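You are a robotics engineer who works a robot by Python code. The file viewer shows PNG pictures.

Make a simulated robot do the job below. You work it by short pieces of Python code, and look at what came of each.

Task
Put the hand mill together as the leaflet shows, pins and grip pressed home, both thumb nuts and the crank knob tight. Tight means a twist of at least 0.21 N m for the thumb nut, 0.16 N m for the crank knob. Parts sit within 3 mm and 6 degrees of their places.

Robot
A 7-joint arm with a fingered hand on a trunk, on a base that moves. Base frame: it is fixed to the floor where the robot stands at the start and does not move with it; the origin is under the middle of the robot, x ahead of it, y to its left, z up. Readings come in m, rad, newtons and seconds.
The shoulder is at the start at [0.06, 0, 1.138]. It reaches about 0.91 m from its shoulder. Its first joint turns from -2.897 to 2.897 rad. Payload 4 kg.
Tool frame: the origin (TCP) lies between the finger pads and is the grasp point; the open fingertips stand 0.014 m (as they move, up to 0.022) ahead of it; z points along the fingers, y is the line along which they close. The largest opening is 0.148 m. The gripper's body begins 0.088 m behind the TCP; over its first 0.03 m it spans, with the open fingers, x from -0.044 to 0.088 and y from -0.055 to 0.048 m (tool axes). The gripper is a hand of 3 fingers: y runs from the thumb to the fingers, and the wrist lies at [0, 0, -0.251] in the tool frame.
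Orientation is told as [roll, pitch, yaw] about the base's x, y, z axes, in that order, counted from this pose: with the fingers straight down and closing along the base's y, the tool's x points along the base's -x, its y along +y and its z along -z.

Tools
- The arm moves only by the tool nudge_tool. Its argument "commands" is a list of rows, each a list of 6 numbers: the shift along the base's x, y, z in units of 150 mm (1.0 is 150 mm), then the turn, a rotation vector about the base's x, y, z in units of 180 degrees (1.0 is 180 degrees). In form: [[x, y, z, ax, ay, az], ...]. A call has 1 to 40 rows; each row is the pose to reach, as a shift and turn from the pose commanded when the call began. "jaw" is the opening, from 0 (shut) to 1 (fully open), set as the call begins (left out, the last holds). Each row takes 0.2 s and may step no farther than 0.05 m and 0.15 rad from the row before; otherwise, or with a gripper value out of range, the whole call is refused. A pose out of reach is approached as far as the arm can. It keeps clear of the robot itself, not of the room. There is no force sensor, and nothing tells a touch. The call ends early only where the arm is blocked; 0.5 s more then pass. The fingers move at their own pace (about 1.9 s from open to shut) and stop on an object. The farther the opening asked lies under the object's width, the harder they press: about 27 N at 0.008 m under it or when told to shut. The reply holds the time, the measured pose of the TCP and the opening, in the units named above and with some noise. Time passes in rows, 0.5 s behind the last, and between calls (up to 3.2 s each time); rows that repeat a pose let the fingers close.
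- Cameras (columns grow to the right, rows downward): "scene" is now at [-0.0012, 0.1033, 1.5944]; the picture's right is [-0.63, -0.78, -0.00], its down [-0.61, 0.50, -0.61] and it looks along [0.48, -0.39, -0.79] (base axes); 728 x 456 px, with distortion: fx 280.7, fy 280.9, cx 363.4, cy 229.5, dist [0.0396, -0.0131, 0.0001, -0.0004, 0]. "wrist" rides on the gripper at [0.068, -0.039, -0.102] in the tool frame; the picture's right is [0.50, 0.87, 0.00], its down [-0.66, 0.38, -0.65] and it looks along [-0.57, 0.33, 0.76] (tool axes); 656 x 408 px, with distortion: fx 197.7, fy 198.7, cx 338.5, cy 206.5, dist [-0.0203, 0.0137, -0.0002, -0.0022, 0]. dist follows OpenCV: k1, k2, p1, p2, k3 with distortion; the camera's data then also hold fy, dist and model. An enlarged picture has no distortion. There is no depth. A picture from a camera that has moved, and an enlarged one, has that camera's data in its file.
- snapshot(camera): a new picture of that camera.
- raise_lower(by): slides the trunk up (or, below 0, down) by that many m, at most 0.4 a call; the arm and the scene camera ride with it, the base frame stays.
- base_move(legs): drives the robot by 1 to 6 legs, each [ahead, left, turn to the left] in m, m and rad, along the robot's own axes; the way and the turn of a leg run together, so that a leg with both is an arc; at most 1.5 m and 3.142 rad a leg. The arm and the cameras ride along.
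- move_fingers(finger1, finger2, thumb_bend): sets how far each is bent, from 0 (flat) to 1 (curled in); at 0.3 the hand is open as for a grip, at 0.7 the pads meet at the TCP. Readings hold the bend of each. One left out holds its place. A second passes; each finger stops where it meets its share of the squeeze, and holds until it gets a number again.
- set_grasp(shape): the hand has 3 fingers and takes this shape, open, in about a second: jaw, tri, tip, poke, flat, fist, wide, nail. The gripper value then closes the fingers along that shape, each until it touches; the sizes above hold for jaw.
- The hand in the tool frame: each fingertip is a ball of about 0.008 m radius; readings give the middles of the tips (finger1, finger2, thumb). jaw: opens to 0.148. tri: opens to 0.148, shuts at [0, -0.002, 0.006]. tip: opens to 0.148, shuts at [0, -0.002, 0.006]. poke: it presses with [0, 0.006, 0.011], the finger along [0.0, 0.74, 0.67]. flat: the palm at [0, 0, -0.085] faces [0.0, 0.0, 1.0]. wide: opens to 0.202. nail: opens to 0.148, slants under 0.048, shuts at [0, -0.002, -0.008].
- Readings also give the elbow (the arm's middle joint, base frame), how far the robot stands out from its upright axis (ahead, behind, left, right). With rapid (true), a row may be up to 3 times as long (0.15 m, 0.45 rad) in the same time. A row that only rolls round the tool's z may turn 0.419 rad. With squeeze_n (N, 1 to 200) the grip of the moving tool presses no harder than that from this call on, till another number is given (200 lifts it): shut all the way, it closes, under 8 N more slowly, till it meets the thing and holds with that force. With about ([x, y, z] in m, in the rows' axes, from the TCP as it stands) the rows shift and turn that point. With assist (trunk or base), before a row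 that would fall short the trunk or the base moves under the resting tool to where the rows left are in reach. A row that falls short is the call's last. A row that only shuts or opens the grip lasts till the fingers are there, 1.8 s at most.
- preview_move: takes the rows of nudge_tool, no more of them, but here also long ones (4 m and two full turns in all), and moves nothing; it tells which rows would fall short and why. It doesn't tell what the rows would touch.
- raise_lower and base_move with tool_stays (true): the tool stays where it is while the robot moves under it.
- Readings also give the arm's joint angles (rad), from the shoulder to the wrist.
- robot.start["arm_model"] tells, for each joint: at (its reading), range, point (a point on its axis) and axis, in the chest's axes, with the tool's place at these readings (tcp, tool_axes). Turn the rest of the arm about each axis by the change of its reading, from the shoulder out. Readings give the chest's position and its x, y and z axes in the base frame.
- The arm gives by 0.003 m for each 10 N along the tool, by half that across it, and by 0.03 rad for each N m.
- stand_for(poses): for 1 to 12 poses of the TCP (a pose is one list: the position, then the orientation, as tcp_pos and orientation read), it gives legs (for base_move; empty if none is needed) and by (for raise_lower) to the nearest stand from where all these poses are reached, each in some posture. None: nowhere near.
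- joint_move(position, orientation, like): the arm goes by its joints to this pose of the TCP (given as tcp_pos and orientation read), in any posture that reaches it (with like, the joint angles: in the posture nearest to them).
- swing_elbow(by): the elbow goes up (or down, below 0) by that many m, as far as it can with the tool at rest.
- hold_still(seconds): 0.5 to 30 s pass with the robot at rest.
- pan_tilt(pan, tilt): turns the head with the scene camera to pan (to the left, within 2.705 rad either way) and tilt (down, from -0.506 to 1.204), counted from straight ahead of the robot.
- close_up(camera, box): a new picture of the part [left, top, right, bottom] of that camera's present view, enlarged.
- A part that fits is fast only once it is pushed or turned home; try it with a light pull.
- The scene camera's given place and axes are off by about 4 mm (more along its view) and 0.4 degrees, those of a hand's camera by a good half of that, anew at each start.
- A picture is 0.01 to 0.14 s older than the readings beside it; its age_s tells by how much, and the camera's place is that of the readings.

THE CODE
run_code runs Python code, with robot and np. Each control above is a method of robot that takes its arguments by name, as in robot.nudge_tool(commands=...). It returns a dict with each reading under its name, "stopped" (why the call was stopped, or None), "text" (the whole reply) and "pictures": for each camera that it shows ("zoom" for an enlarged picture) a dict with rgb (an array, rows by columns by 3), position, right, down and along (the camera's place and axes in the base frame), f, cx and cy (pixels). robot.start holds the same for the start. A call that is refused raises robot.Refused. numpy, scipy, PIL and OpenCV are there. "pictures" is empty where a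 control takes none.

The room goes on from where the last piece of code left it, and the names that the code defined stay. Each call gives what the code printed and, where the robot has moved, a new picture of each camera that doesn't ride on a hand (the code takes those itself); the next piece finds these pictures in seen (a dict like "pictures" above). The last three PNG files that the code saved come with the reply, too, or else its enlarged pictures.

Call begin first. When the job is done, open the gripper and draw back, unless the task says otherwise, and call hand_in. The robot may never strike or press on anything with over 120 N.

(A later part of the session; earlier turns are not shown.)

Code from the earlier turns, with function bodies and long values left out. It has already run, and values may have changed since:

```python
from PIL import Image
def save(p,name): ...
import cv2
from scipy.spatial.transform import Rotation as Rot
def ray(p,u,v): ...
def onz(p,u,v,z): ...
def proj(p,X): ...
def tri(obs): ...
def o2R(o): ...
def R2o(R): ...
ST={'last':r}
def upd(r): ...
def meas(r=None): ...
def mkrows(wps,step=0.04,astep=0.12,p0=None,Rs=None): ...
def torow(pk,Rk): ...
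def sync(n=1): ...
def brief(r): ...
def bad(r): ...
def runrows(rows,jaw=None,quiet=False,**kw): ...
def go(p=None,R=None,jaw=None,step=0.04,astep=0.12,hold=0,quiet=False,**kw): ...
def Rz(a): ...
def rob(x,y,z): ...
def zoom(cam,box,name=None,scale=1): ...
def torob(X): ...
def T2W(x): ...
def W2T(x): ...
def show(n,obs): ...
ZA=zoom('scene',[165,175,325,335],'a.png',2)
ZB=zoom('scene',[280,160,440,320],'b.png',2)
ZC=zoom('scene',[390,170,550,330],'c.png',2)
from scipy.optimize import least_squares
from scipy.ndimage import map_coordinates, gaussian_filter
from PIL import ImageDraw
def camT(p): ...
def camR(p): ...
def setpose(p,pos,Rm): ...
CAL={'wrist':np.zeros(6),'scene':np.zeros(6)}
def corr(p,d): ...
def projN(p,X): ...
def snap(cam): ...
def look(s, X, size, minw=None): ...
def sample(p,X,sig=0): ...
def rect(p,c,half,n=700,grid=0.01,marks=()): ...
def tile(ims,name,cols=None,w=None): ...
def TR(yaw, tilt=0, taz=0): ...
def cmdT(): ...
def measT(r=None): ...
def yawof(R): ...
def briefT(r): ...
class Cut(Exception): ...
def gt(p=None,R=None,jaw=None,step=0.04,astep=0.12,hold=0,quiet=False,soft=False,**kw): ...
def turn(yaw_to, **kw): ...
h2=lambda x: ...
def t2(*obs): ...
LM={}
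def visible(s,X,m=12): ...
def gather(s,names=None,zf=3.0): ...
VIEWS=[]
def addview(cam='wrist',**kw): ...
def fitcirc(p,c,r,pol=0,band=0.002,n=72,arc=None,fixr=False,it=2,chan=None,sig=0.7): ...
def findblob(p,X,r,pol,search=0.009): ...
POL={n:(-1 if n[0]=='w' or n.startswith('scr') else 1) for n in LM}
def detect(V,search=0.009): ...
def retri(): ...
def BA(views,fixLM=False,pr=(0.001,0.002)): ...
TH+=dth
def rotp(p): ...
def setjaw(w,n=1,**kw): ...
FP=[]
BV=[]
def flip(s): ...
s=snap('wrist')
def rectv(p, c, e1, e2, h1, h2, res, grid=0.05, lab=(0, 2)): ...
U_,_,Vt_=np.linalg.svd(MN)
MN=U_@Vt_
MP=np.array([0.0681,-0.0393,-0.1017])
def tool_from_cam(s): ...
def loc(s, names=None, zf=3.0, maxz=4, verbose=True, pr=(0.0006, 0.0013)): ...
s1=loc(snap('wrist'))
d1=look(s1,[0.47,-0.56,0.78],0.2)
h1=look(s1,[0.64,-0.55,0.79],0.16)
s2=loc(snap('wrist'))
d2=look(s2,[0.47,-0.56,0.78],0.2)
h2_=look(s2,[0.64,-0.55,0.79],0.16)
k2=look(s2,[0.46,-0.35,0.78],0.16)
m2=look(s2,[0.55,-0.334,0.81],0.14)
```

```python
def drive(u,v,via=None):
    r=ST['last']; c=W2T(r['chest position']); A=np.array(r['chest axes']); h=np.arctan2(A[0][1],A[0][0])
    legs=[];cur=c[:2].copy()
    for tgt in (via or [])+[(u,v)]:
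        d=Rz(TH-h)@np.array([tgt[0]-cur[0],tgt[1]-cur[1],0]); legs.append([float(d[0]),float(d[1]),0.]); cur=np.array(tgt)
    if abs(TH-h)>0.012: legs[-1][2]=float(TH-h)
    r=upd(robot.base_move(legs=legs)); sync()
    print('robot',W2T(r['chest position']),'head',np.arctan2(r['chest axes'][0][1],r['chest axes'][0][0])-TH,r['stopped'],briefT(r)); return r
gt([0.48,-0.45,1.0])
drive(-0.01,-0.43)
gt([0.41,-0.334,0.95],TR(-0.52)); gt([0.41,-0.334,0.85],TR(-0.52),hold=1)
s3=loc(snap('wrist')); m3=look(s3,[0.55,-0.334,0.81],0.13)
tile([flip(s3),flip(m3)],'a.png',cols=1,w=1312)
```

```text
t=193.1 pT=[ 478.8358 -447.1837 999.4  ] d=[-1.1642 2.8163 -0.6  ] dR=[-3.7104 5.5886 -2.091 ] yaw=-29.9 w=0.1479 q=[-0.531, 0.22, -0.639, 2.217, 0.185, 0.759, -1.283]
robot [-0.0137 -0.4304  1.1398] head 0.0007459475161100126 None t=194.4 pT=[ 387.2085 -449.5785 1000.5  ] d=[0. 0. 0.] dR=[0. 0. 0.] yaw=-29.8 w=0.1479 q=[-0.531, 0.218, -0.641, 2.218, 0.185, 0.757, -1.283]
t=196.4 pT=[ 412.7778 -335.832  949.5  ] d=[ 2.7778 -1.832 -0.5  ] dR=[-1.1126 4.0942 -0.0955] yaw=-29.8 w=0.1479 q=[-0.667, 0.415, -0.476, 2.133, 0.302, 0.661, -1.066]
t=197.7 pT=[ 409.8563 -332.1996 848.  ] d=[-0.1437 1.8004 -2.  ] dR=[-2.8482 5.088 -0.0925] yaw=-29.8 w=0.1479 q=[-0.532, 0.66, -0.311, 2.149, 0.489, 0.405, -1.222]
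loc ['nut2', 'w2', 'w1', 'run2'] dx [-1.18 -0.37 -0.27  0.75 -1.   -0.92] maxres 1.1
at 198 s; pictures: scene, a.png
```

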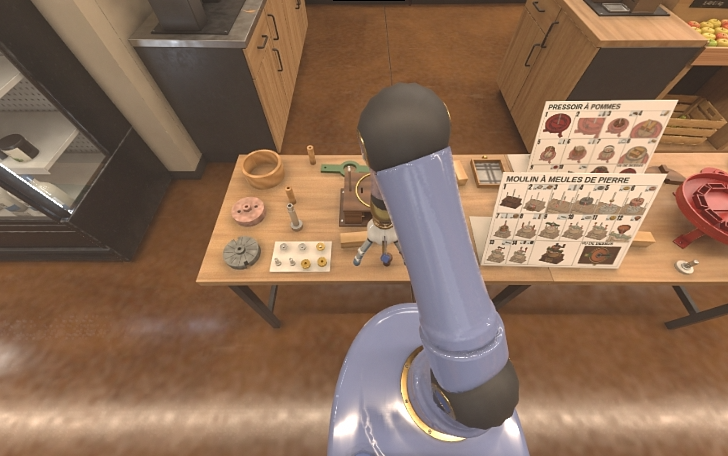

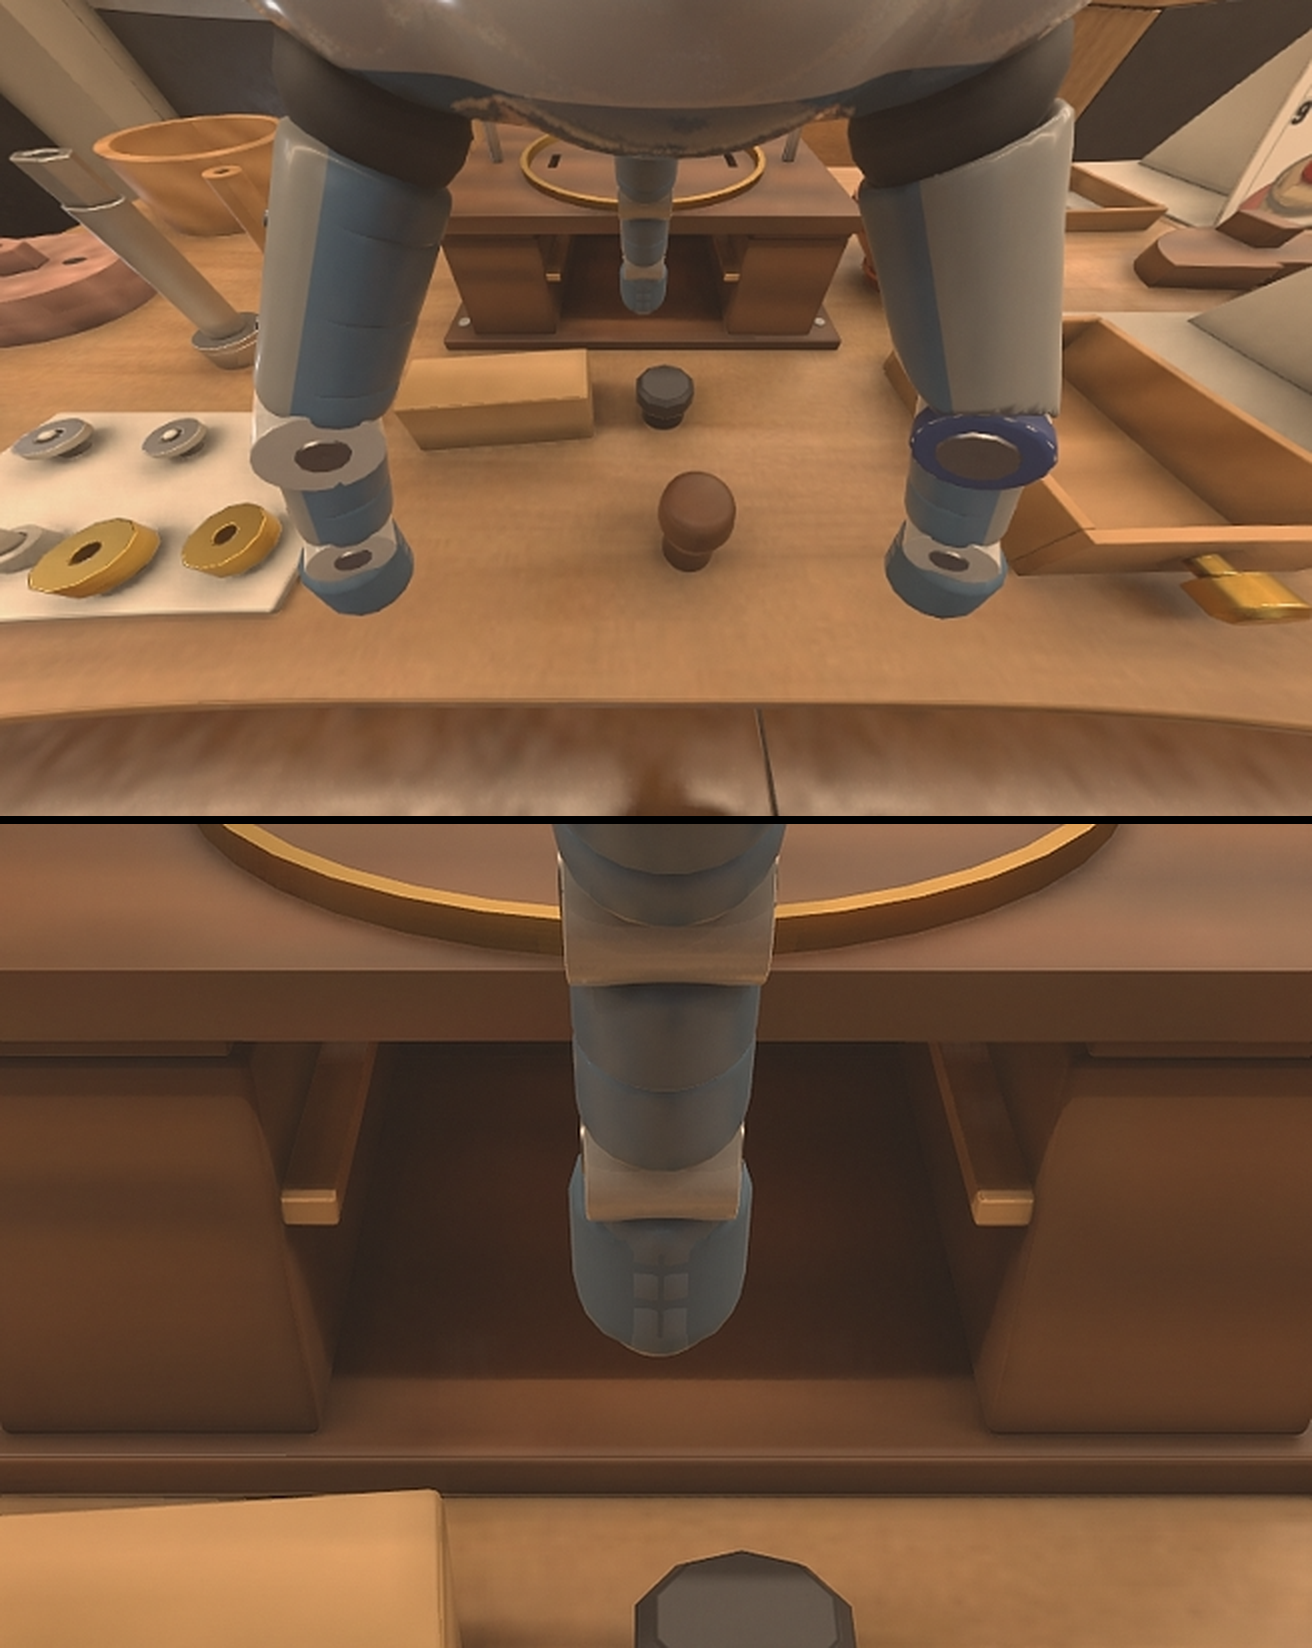

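```python
m3w=look(s3,[0.55,-0.334,0.81],0.19)
def unflip(p,u,v,scale=1):
    H,Wd=p['rgb'].shape[:2]; return Wd-1-((u+0.5)/scale-0.5),H-1-((v+0.5)/scale-0.5)
print(m3['rgb'].shape)
print(onz(m3,*unflip(m3,300,969-824,2),0.8543),onz(m3,*unflip(m3,1000,970-824,2),0.8543))
uF=onz(m3,*unflip(m3,300,969-824,2),0.8543)[0]
a=rectv(m3w,[uF,-0.334,0.808],[0,-1,0],[0,0,1],0.145,0.06,0.0002,grid=0.01)
b=rectv(m3,[uF+0.006,-0.334,0.808],[0,-1,0],[0,0,1],0.075,0.05,0.0001,grid=0.01)
a.save('a.png');b.save('b.png')
```

```text
(412, 656, 3)
[ 0.5465 -0.2843  0.8543] [ 0.5461 -0.3802  0.8543]
at 198 s; pictures: a.png, b.png
```

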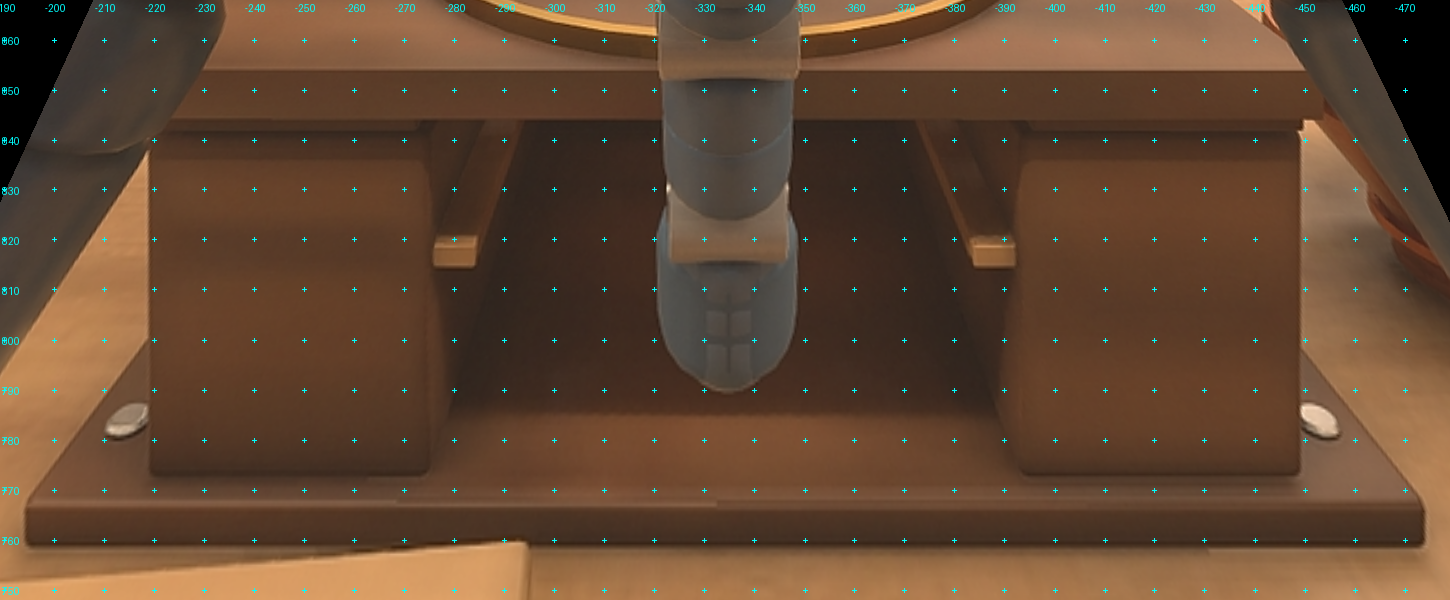

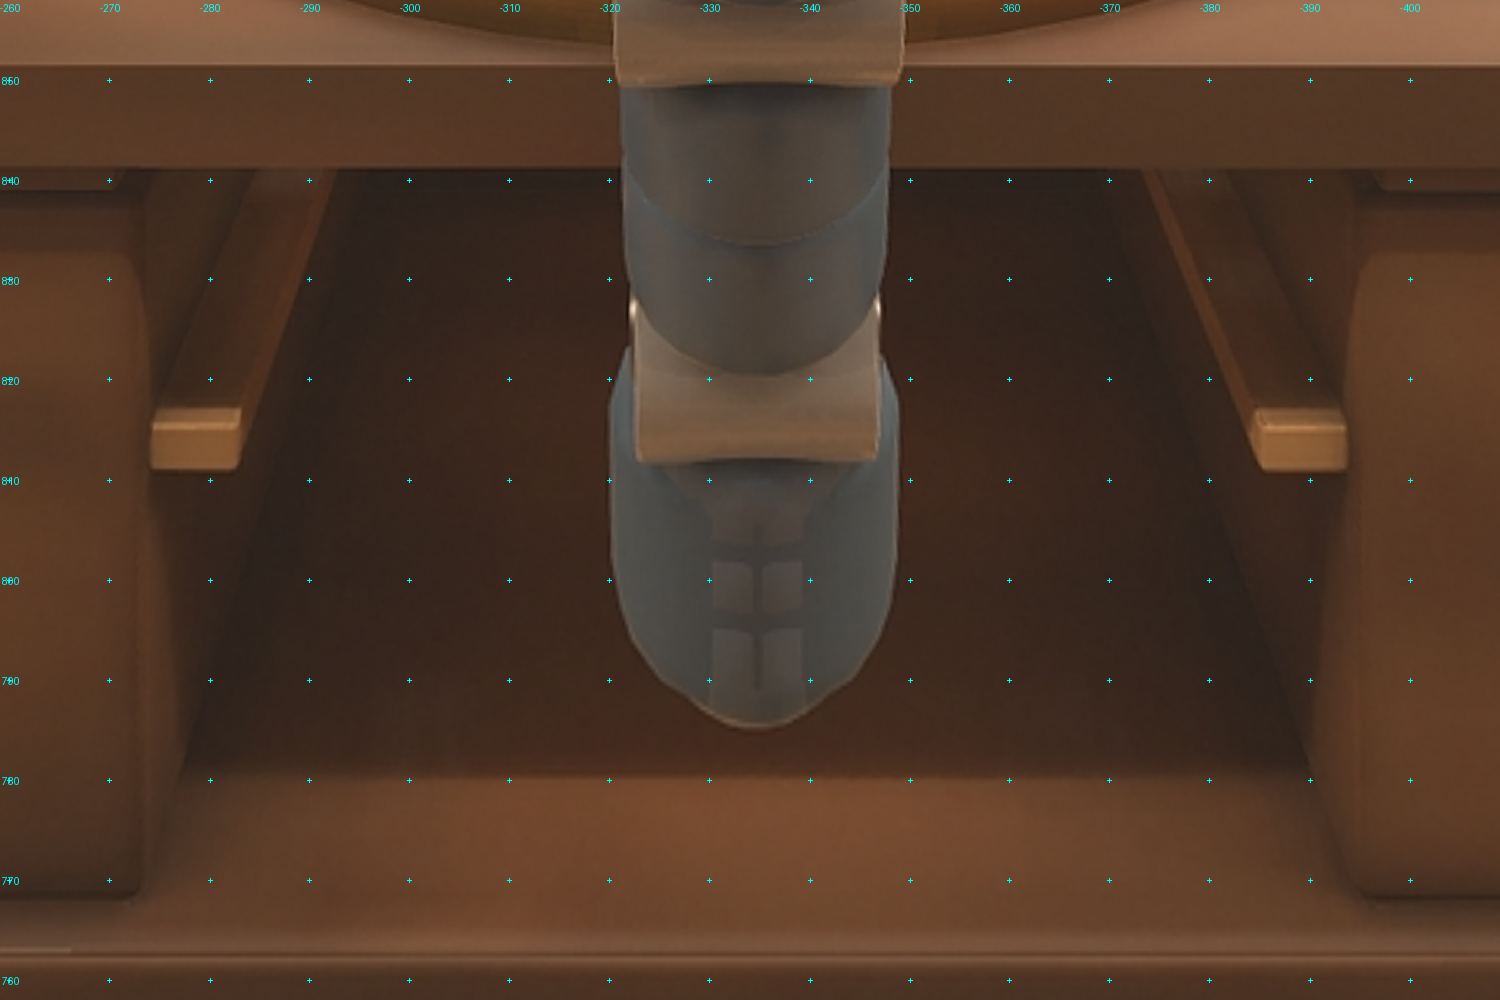

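```python
def tf(*obs): return tri([(p,*unflip(p,u,v)) for p,u,v in obs])
print(tf((d1,217,84),(d2,1071-656,69)),tf((d1,171,299),(d2,857-656,76)),tf((d1,503,313),(d2,886-656,405)),tf((d1,472,91),(d2,1199-656,390)))
def seg(a,b,n=12,m=0.08):
    t=np.linspace(m,1-m,n)[:,None]; a,b=np.array(a,float),np.array(b,float); return a+(b-a)*t,np.tile((b-a)/np.linalg.norm(b-a),(n,1))
def circ(c,r,n=36,R=np.eye(3),arc=None):
    th=np.linspace(0,2*np.pi,n,endpoint=False) if arc is None else np.linspace(arc[0],arc[1],n)
    return np.array(c)+(np.stack([np.cos(th),np.sin(th),0*th],-1)*r)@R.T,np.stack([-np.sin(th),np.cos(th),0*th],-1)@R.T
def neararc(p,c,r,n=16,R=np.eye(3),half=1.3,far=False):
    d=R.T@(p['position']-np.array(c)); a=np.arctan2(d[1],d[0])+(np.pi if far else 0); return circ(c,r,n,R,(a-half,a+half))
def sil(p,a,b,r,n=10,r2=None):
    a,b=np.array(a,float),np.array(b,float); ax=(b-a)/np.linalg.norm(b-a); d=p['position']-a; d-=ax*(d@ax); L=np.linalg.norm(d); d/=L; e=np.cross(ax,d)
    out=[]
    for sg in(1,-1):
        o=d*r/L+sg*e*np.sqrt(1-(r/L)**2); out.append(seg(a+o*r,b+o*(r if r2 is None else r2),n))
    return np.vstack([o[0] for o in out]),np.vstack([o[1] for o in out])
def cat(L): return np.vstack([l[0] for l in L]),np.vstack([l[1] for l in L])
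def edgefit(cams,model,x0,free=None,bands=(8,5,3,2),prior=None,thr=2.5,verbose=True):
    x=np.array(x0,float); free=list(range(len(x))) if free is None else list(free)
    ims=[cv2.GaussianBlur(p['rgb'].astype(np.float32),(0,0),0.8) for p in cams]
    for band in bands:
        obs=[]
        for p,im in zip(cams,ims):
            P,D=model(x,p); uv=projN(p,P); t=projN(p,P+D*1e-4)-uv; t/=np.linalg.norm(t,axis=1,keepdims=True)+1e-12; nrm=np.stack([-t[:,1],t[:,0]],-1)
            k=np.arange(-band-1,band+1.01,0.25); I=0
            for sft in(-1.5,0,1.5):
                Q_=(uv+t*sft)[:,None,:]+nrm[:,None,:]*k[None,:,None]
                I=I+cv2.remap(im,Q_[...,0].astype(np.float32),Q_[...,1].astype(np.float32),cv2.INTER_LINEAR,borderMode=cv2.BORDER_REPLICATE)/3
            g=np.linalg.norm(np.gradient(gaussian_filter(I,(0,1.5,0)),axis=1),axis=-1)*4
            pk=np.zeros_like(g,bool); pk[:,1:-1]=(g[:,1:-1]>=g[:,:-2])&(g[:,1:-1]>g[:,2:])
            sc=np.where(pk,np.sqrt(g)*np.exp(-0.5*(k/(band*0.9))**2),0); j=sc.argmax(1).clip(1,len(k)-2); ii=np.arange(len(P))
            a,b,c=g[ii,j-1],g[ii,j],g[ii,j+1]; off=(0.5*(a-c)/np.minimum(a-2*b+c,-1e-9)).clip(-1,1)
            H,Wd=im.shape[:2]
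            ok=(b>thr)&pk[ii,j]&(uv[:,0]>3)&(uv[:,0]<Wd-3)&(uv[:,1]>3)&(uv[:,1]<H-3)
            obs.append((ok,uv+nrm*(k[j]+off*0.25)[:,None],nrm))
        def f(y):
            xx=x.copy();xx[free]=y;out=[]
            for p,(ok,q,nrm) in zip(cams,obs):
                e=(((projN(p,model(xx,p)[0])-q)*nrm).sum(1))[ok]/max(0.4,band/5); out.append(np.sign(e)*np.sqrt(np.log1p(e*e)))
            pri=np.full(len(x),0.02) if prior is None else np.array(prior,float)
            out.append(((xx-np.array(x0))/pri)[free]); return np.concatenate(out)
        sol=least_squares(f,x[free],x_scale=1e-3); x[free]=sol.x
    inl=[]
    for p,(ok,q,nrm) in zip(cams,obs):
        e=((projN(p,model(x,p)[0])-q)*nrm).sum(1); inl.append(round(float((ok&(abs(e)<0.8)).mean()),2))
    if verbose: print('fit',(x*1000).round(2),'inl',inl)
    return x
def draw(p,PD,scale=1,fl=None,col=(0,255,0)):
    I=Image.fromarray(p['rgb']); 
    if scale!=1: I=I.resize((int(I.width*scale),int(I.height*scale)),Image.LANCZOS)
    d=ImageDraw.Draw(I); P=PD[0] if isinstance(PD,tuple) else np.array(PD).reshape(-1,3)
    for u,v in (projN(p,P)+0.5)*scale-0.5: d.ellipse([u-0.9,v-0.9,u+0.9,v+0.9],fill=col)
    if fl is None: fl=p.get('cam')=='wrist'
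    return I.rotate(180) if fl else I
def pose6(x): return np.array(x[:3]),Rot.from_rotvec([x[3],x[4],0]).as_matrix()@Rz(x[5])
def drawer_model(x,p):
    # x: centre of top (3), tilt(2), yaw, L, W, wall, H
    c,R=pose6(x);L,Wd,t,H=x[6:10];out=[]
    for a,b in((L/2,Wd/2),(L/2-t,Wd/2-t)):
        q=[c+R@np.array([sa*a,sb*b,0]) for sa,sb in((1,1),(1,-1),(-1,-1),(-1,1))]
        out+=[seg(q[i],q[(i+1)%4],16) for i in range(4)]
    return cat(out)
```

```text
(array([ 0.5353, -0.6169,  0.7968]), [0.0003, 0.0003]) (array([ 0.5302, -0.4995,  0.7978]), [0.0005, 0.0005]) (array([ 0.3946, -0.5034,  0.8055]), [0.0006, 0.0006]) (array([ 0.3994, -0.6231,  0.7987]), [0.0004, 0.0004])
at 198 s; pictures: none, as the robot has not moved
```

```python
A_,B_,C_=[dict(corr(camT(z),CAL['scene']),cam='scene') for z in(ZA,ZB,ZC)]
xd=edgefit([d1,d2,C_],drawer_model,[0.465,-0.561,0.800,0,0,-0.04,0.136,0.117,0.006,0.04],free=[0,1,2,5,6,7,8])
def rim_model(x,p): return cat([circ(x[:3],x[3],48),circ(x[:3],x[4],48)])
X,e=tri([(h2_,*unflip(h2_,1012-656,580-412)),(C_,h2(604),h2(268))]);print(X,e)
xh=edgefit([h2_,h1,C_,B_],rim_model,[*X,0.055,0.051])
tile([draw(d1,drawer_model(xd,d1)),draw(d2,drawer_model(xd,d2)),draw(h2_,rim_model(xh,h2_)),draw(C_,cat([rim_model(xh,C_),drawer_model(xd,C_)]))],'a.png',cols=2)
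k3=look(s3,[0.44,-0.345,0.78],0.13); b3=look(s3,[0.49,-0.25,0.78],0.12)
tile([k3,b3],'b.png',cols=1,w=1312)
```

```text
fit [ 464.72 -561.29  797.64    0.      0.     53.39  137.92  118.3     5.5    40.  ] inl [0.34, 0.85, 1.0]
[ 0.6453 -0.5604  0.8061] [0.001, 0.001]
fit [ 655.45 -565.38  793.58   57.66   57.66] inl [0.15, 0.14, 1.0, 1.0]
at 198 s; pictures: a.png, b.png
```

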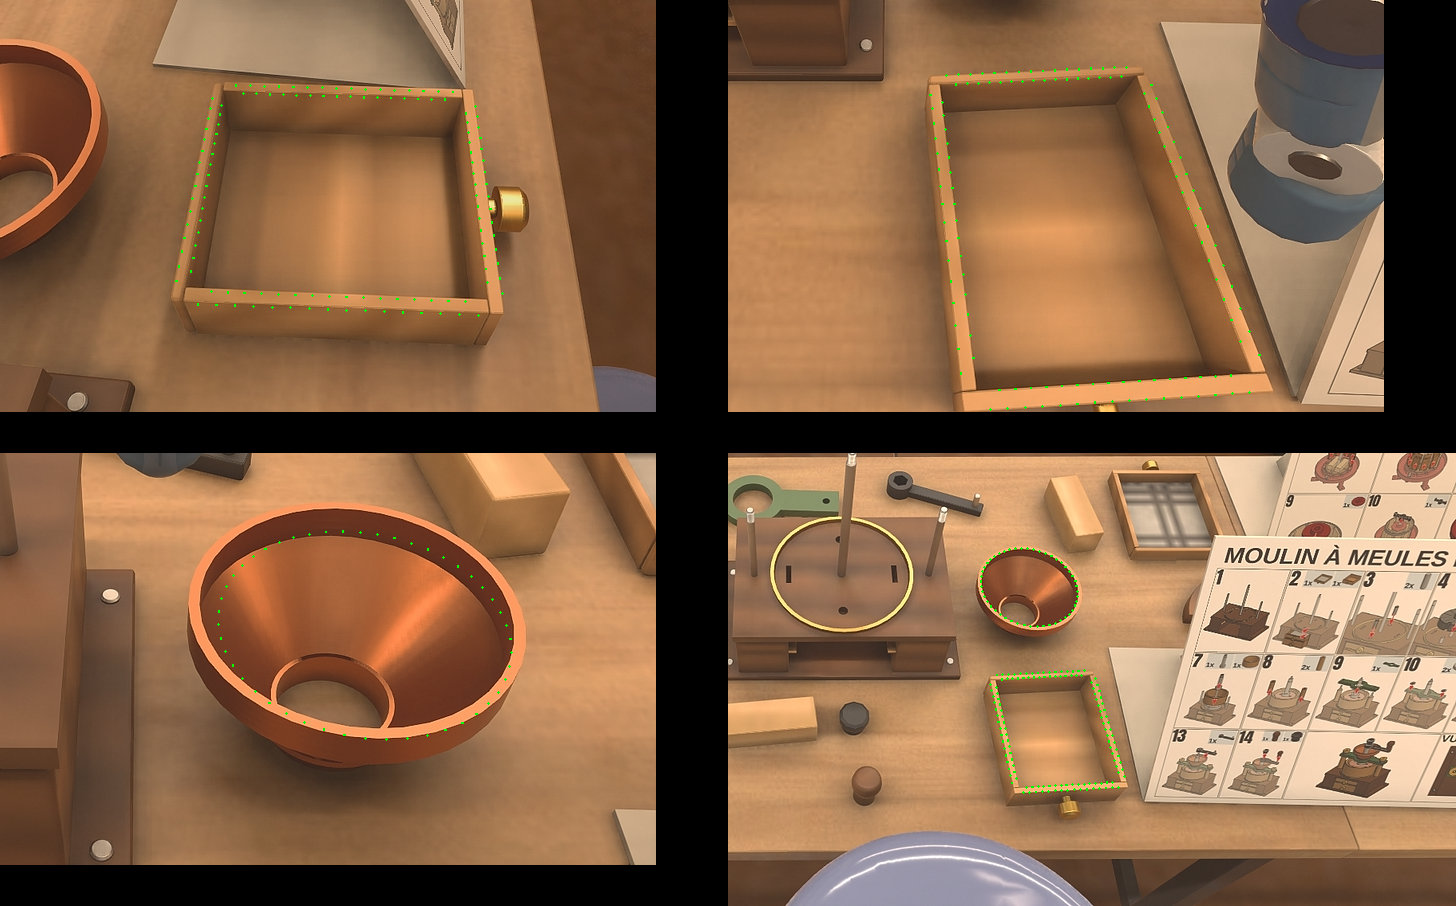

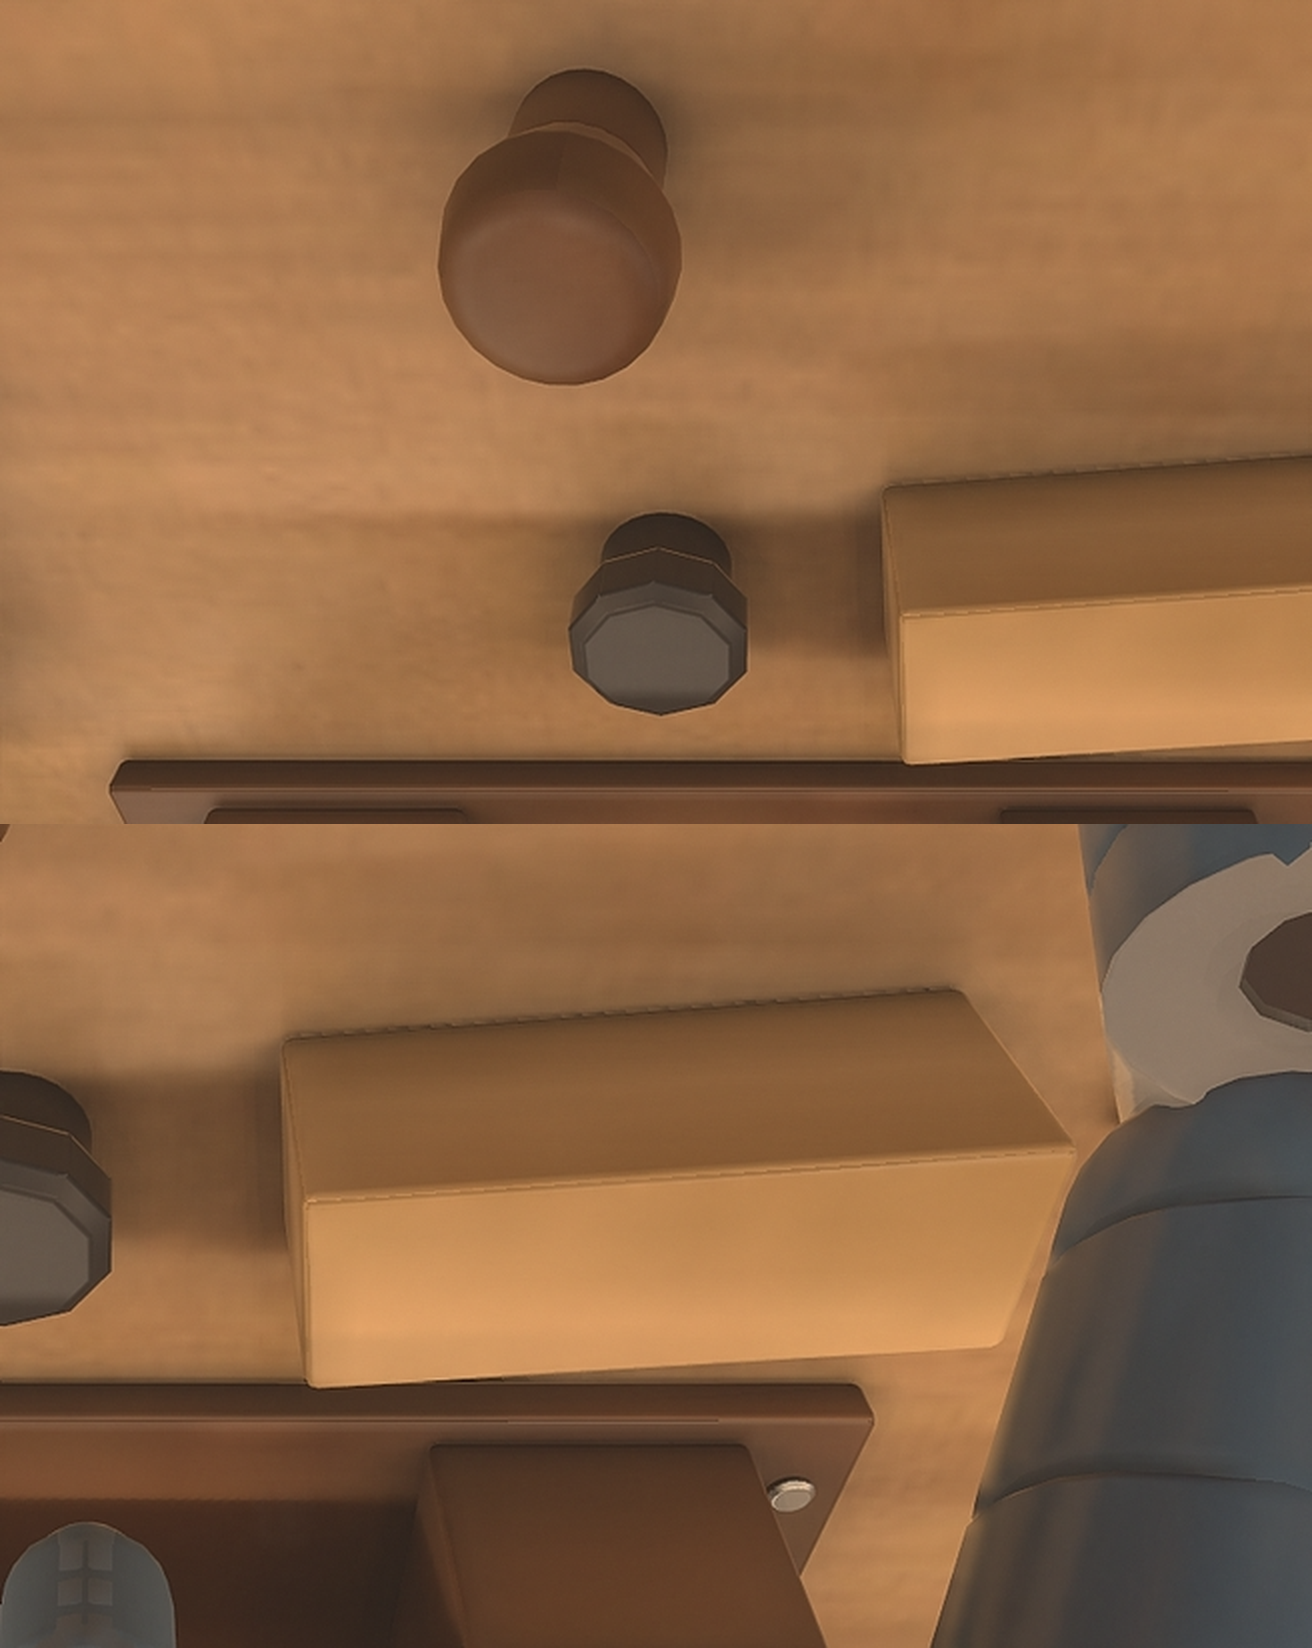

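```python
ZT=0.7598
xd=edgefit([d2,C_,d1],drawer_model,[0.464,-0.560,0.802,0,0,0.05,0.138,0.116,0.006,0.04],free=[0,1,2,5,6,7,8],bands=(4,3,2))
o,d_=ray(h2_,*unflip(h2_,1012-656,580-412))
xh=edgefit([h2_,C_,B_],rim_model,[0.636,-0.5575,0.818,0.056,0.052],bands=(6,4,3,2))
pb=lambda u,v,z:onz(b3,h2(u),h2(v-824),z)
print(pb(283,1042,ZT),pb(960,990,ZT))
for z in(0.79,0.794,0.798): print(z,pb(305,1203,z),pb(1073,1153,z),pb(1003,1345,z),pb(310,1386,z))
def cyl_model(x,p):
    # x: u,v,r_low,z_low_top,r_hi,z1,z2
    c=lambda z:np.array([x[0],x[1],z])
    return cat([neararc(p,c(ZT),x[2],16),sil(p,c(x[5]),c(x[6]),x[4],4)])
pk=lambda u,v,z:onz(k3,h2(u),h2(v),z)
print('grip base',pk(583,69,ZT),'knob base',pk(662,513,ZT))
print(tri([(k3,h2(657),h2(657)),(B_,h2(871),h2(577))]),tri([(k3,h2(562),h2(295)),(B_,h2(897),h2(704))]))
tile([draw(d2,drawer_model(xd,d2)),draw(h2_,rim_model(xh,h2_)),rect(k3,[0.492,-0.343,0.788],0.03,600),rect(k3,[0.412,-0.353,0.80],0.03,600)],'a.png',cols=2)
```

```text
fit [ 464.36 -561.    798.6     0.      0.     53.36  137.31  117.89    5.46   40.  ] inl [0.95, 1.0, 0.01]
fit [ 632.18 -553.21  826.36   55.25   55.25] inl [1.0, 1.0, 1.0]
[ 0.4694 -0.3046  0.7598] [ 0.4599 -0.2064  0.7598]
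0.79 [ 0.4747 -0.3036  0.79  ] [ 0.4657 -0.2017  0.79  ] [ 0.503 -0.197  0.79 ] [ 0.5123 -0.2998  0.79  ]
0.794 [ 0.4712 -0.3043  0.794 ] [ 0.4623 -0.2049  0.794 ] [ 0.4988 -0.2004  0.794 ] [ 0.5078 -0.3006  0.794 ]
0.798 [ 0.4676 -0.3049  0.798 ] [ 0.459  -0.2081  0.798 ] [ 0.4945 -0.2037  0.798 ] [ 0.5033 -0.3013  0.798 ]
grip base [ 0.3932 -0.3544  0.7598] knob base [ 0.475  -0.3466  0.7598]
(array([ 0.4919, -0.347 ,  0.782 ]), [0.0, 0.0]) (array([ 0.4147, -0.3565,  0.7887]), [0.0002, 0.0002])
at 198 s; pictures: a.png
```

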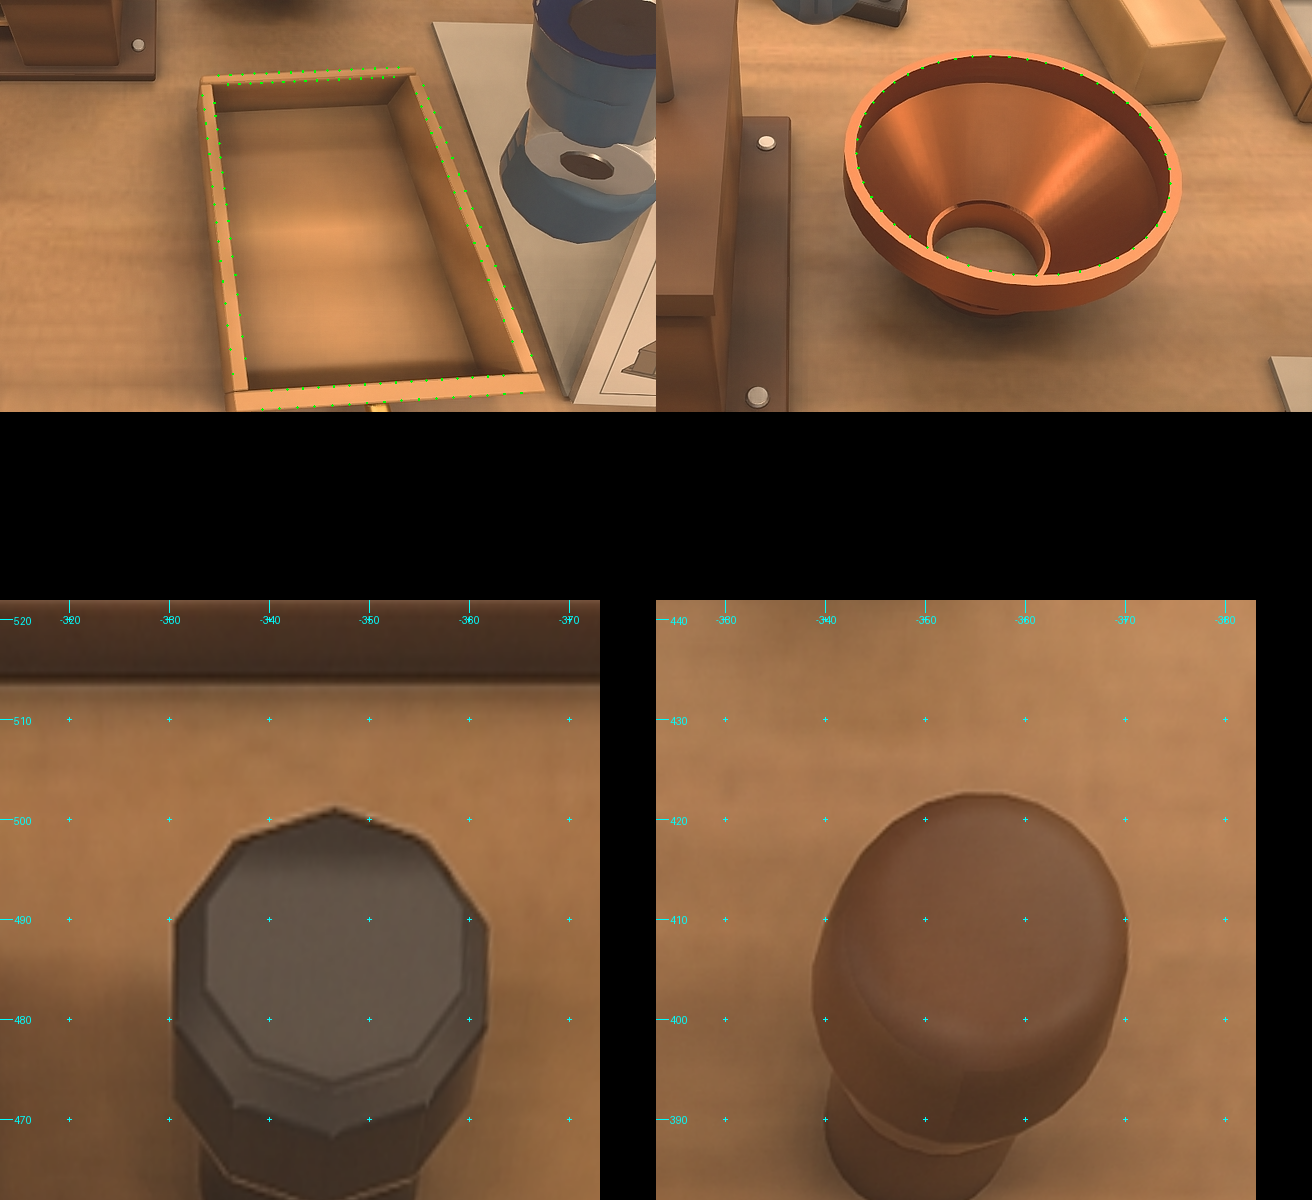

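```python
tile([rect(p,[0.46,-0.56,0.80],0.09,700) for p in(d1,d2,C_)],'a.png',cols=2)
```

```text
at 198 s; pictures: a.png
```

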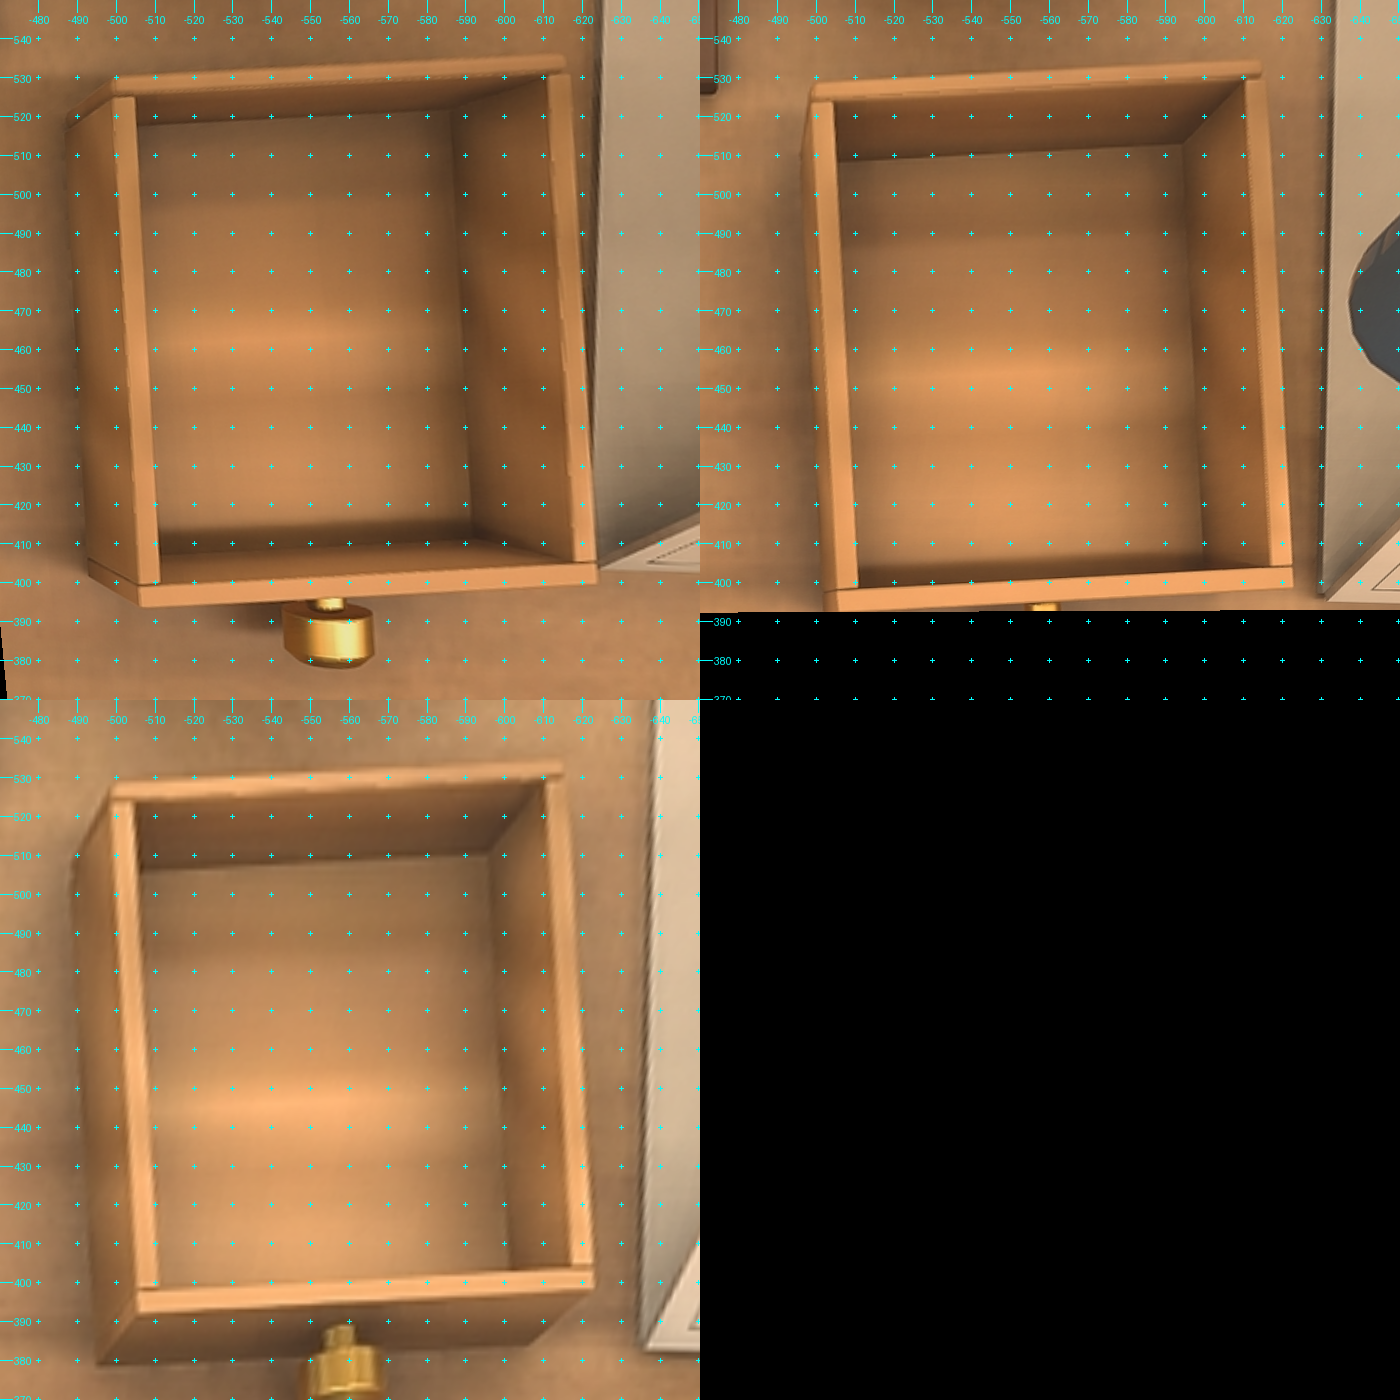

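```python
gt([0.41,-0.334,1.0]); gt([0.42,-0.334,1.12])
drive(0.03,-0.27)
LM['scr3']=dict(X=np.array([0.5651,-0.4632,0.7704]),r=.0036);LM['scr4']=dict(X=np.array([0.6952,-0.4632,0.7704]),r=.0036);POL['scr3']=POL['scr4']=-1
MV=[]
for p,yaw,tl,az in [([0.56,-0.334,1.10],-0.52,0.0,0),([0.62,-0.27,1.10],-2.09,0,0),([0.60,-0.40,1.10],0.9,0,0)]:
    gt([p[0],p[1],1.12],TR(yaw) if abs(yaw-yawof(cmdT()[1]))<2.5 else None); turn(yaw); gt(p,TR(yaw,tl,az),hold=1)
    V=addview(); detect(V,0.006); s=V['s']
    V['top']=look(s,[0.63,-0.334,0.854],0.24); V['sp']=look(s,[0.63,-0.334,1.03],0.07); V['stL']=look(s,[0.63,-0.236,0.95],0.07); V['stR']=look(s,[0.63,-0.432,0.95],0.07); MV.append(V); print(list(V['obs']))
dv=BA(VIEWS); print(dv[-3:]*1000)
for V in MV:
    for k in('top','sp','stL','stR'):
        if V[k] is not None: V[k]=setpose(V[k],*V['pose'])
tile([flip(V[k]) for k in('top','sp','stL','stR') for V in MV if V[k] is not None],'a.png',cols=3,w=520)
```

```text
t=199.0 pT=[ 411.0279 -333.735 1002.6  ] d=[1.0279 0.265 2.6  ] dR=[-0.1238 -2.2326 1.901 ] yaw=-29.7 w=0.1479 q=[-0.745, 0.295, -0.553, 2.1, 0.213, 0.801, -0.99]
t=200.3 pT=[ 418.1416 -333.1395 1120.9  ] d=[-1.8584 0.8605 0.9  ] dR=[-1.8604 -1.2405 1.899 ] yaw=-29.7 w=0.1479 q=[-0.778, 0.126, -0.564, 1.883, 0.072, 1.152, -0.862]
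robot [ 0.0315 -0.2698  1.1412] head -0.0006140219559255256 None t=202.0 pT=[ 461.5959 -172.0806 1121.5  ] d=[0. 0. 0.] dR=[0. 0. 0.] yaw=-29.8 w=0.1479 q=[-0.778, 0.126, -0.564, 1.883, 0.072, 1.154, -0.862]
t=204.0 pT=[ 561.6166 -333.6868 1121.  ] d=[1.6166 0.3132 1.  ] dR=[-3.1003 0.623 -0.1015] yaw=-29.8 w=0.1479 q=[-0.323, 0.429, -0.625, 1.527, 0.257, 1.269, -1.386]
t=205.2 pT=[ 559.9684 -333.746 1100.  ] d=[-0.0316 0.254  0.  ] dR=[-3.1003 0.623 -0.1015] yaw=-29.8 w=0.1479 q=[-0.319, 0.443, -0.613, 1.571, 0.265, 1.211, -1.395]
['run2', 'runc', 'sleeve', 'hF']
t=208.4 pT=[ 622.5917 -270.507 1121.  ] d=[ 2.5917 -0.507  1.  ] dR=[-1.3646 -0.3713 -1.0995] yaw=-119.8 w=0.1479 q=[-0.51, 0.695, -0.895, 1.246, 0.527, 1.436, 0.187]
t=209.5 pT=[ 619.8479 -271.819 1101.1  ] d=[-0.1521 -1.819  1.1  ] dR=[-1.2439 1.8582 3.899 ] yaw=-119.5 w=0.1479 q=[-0.531, 0.71, -0.916, 1.306, 0.555, 1.386, 0.154]
['br2', 'hF', 'hB', 'scr1', 'scr2']
t=210.8 pT=[ 599.0058 -396.8992 1121.4  ] d=[-0.9942 3.1008 1.4  ] dR=[0.4945 0.8692 3.9  ] yaw=-119.5 w=0.1479 q=[-0.295, 0.686, -0.93, 1.283, 0.541, 1.428, -0.08]
t=214.0 pT=[ 601.4488 -401.3983 1100.3  ] d=[ 1.4488 -1.3983 0.3  ] dR=[-2.348  1.8673 -2.1  ] yaw=51.4 w=0.1479 q=[0.049, 0.559, -0.311, 1.325, 0.166, 1.286, -2.833]
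['nut1', 'w3', 'br1', 'br2', 'hF', 'hB', 'scr3', 'scr4']
cw [ 3.4031  1.76    2.1469 -2.1646  2.8195  2.6089] sd [0.3135 0.7731 1.0481 0.607  1.0528 1.29  ] 
cs [-0.5224 -3.5722 11.0753 -0.6911  1.1911  0.4936] cost 32.06976237489766 558
[[-0.6528 -0.1218  0.3229  1.4107  0.8908 -1.0345]
 [-0.306  -0.23    0.2665 -0.6056 -0.2121 -1.0535]
 [-0.0559  0.1914  0.0877  0.6822  0.4407 -0.9558]]
at 214 s; pictures: scene, a.png
```

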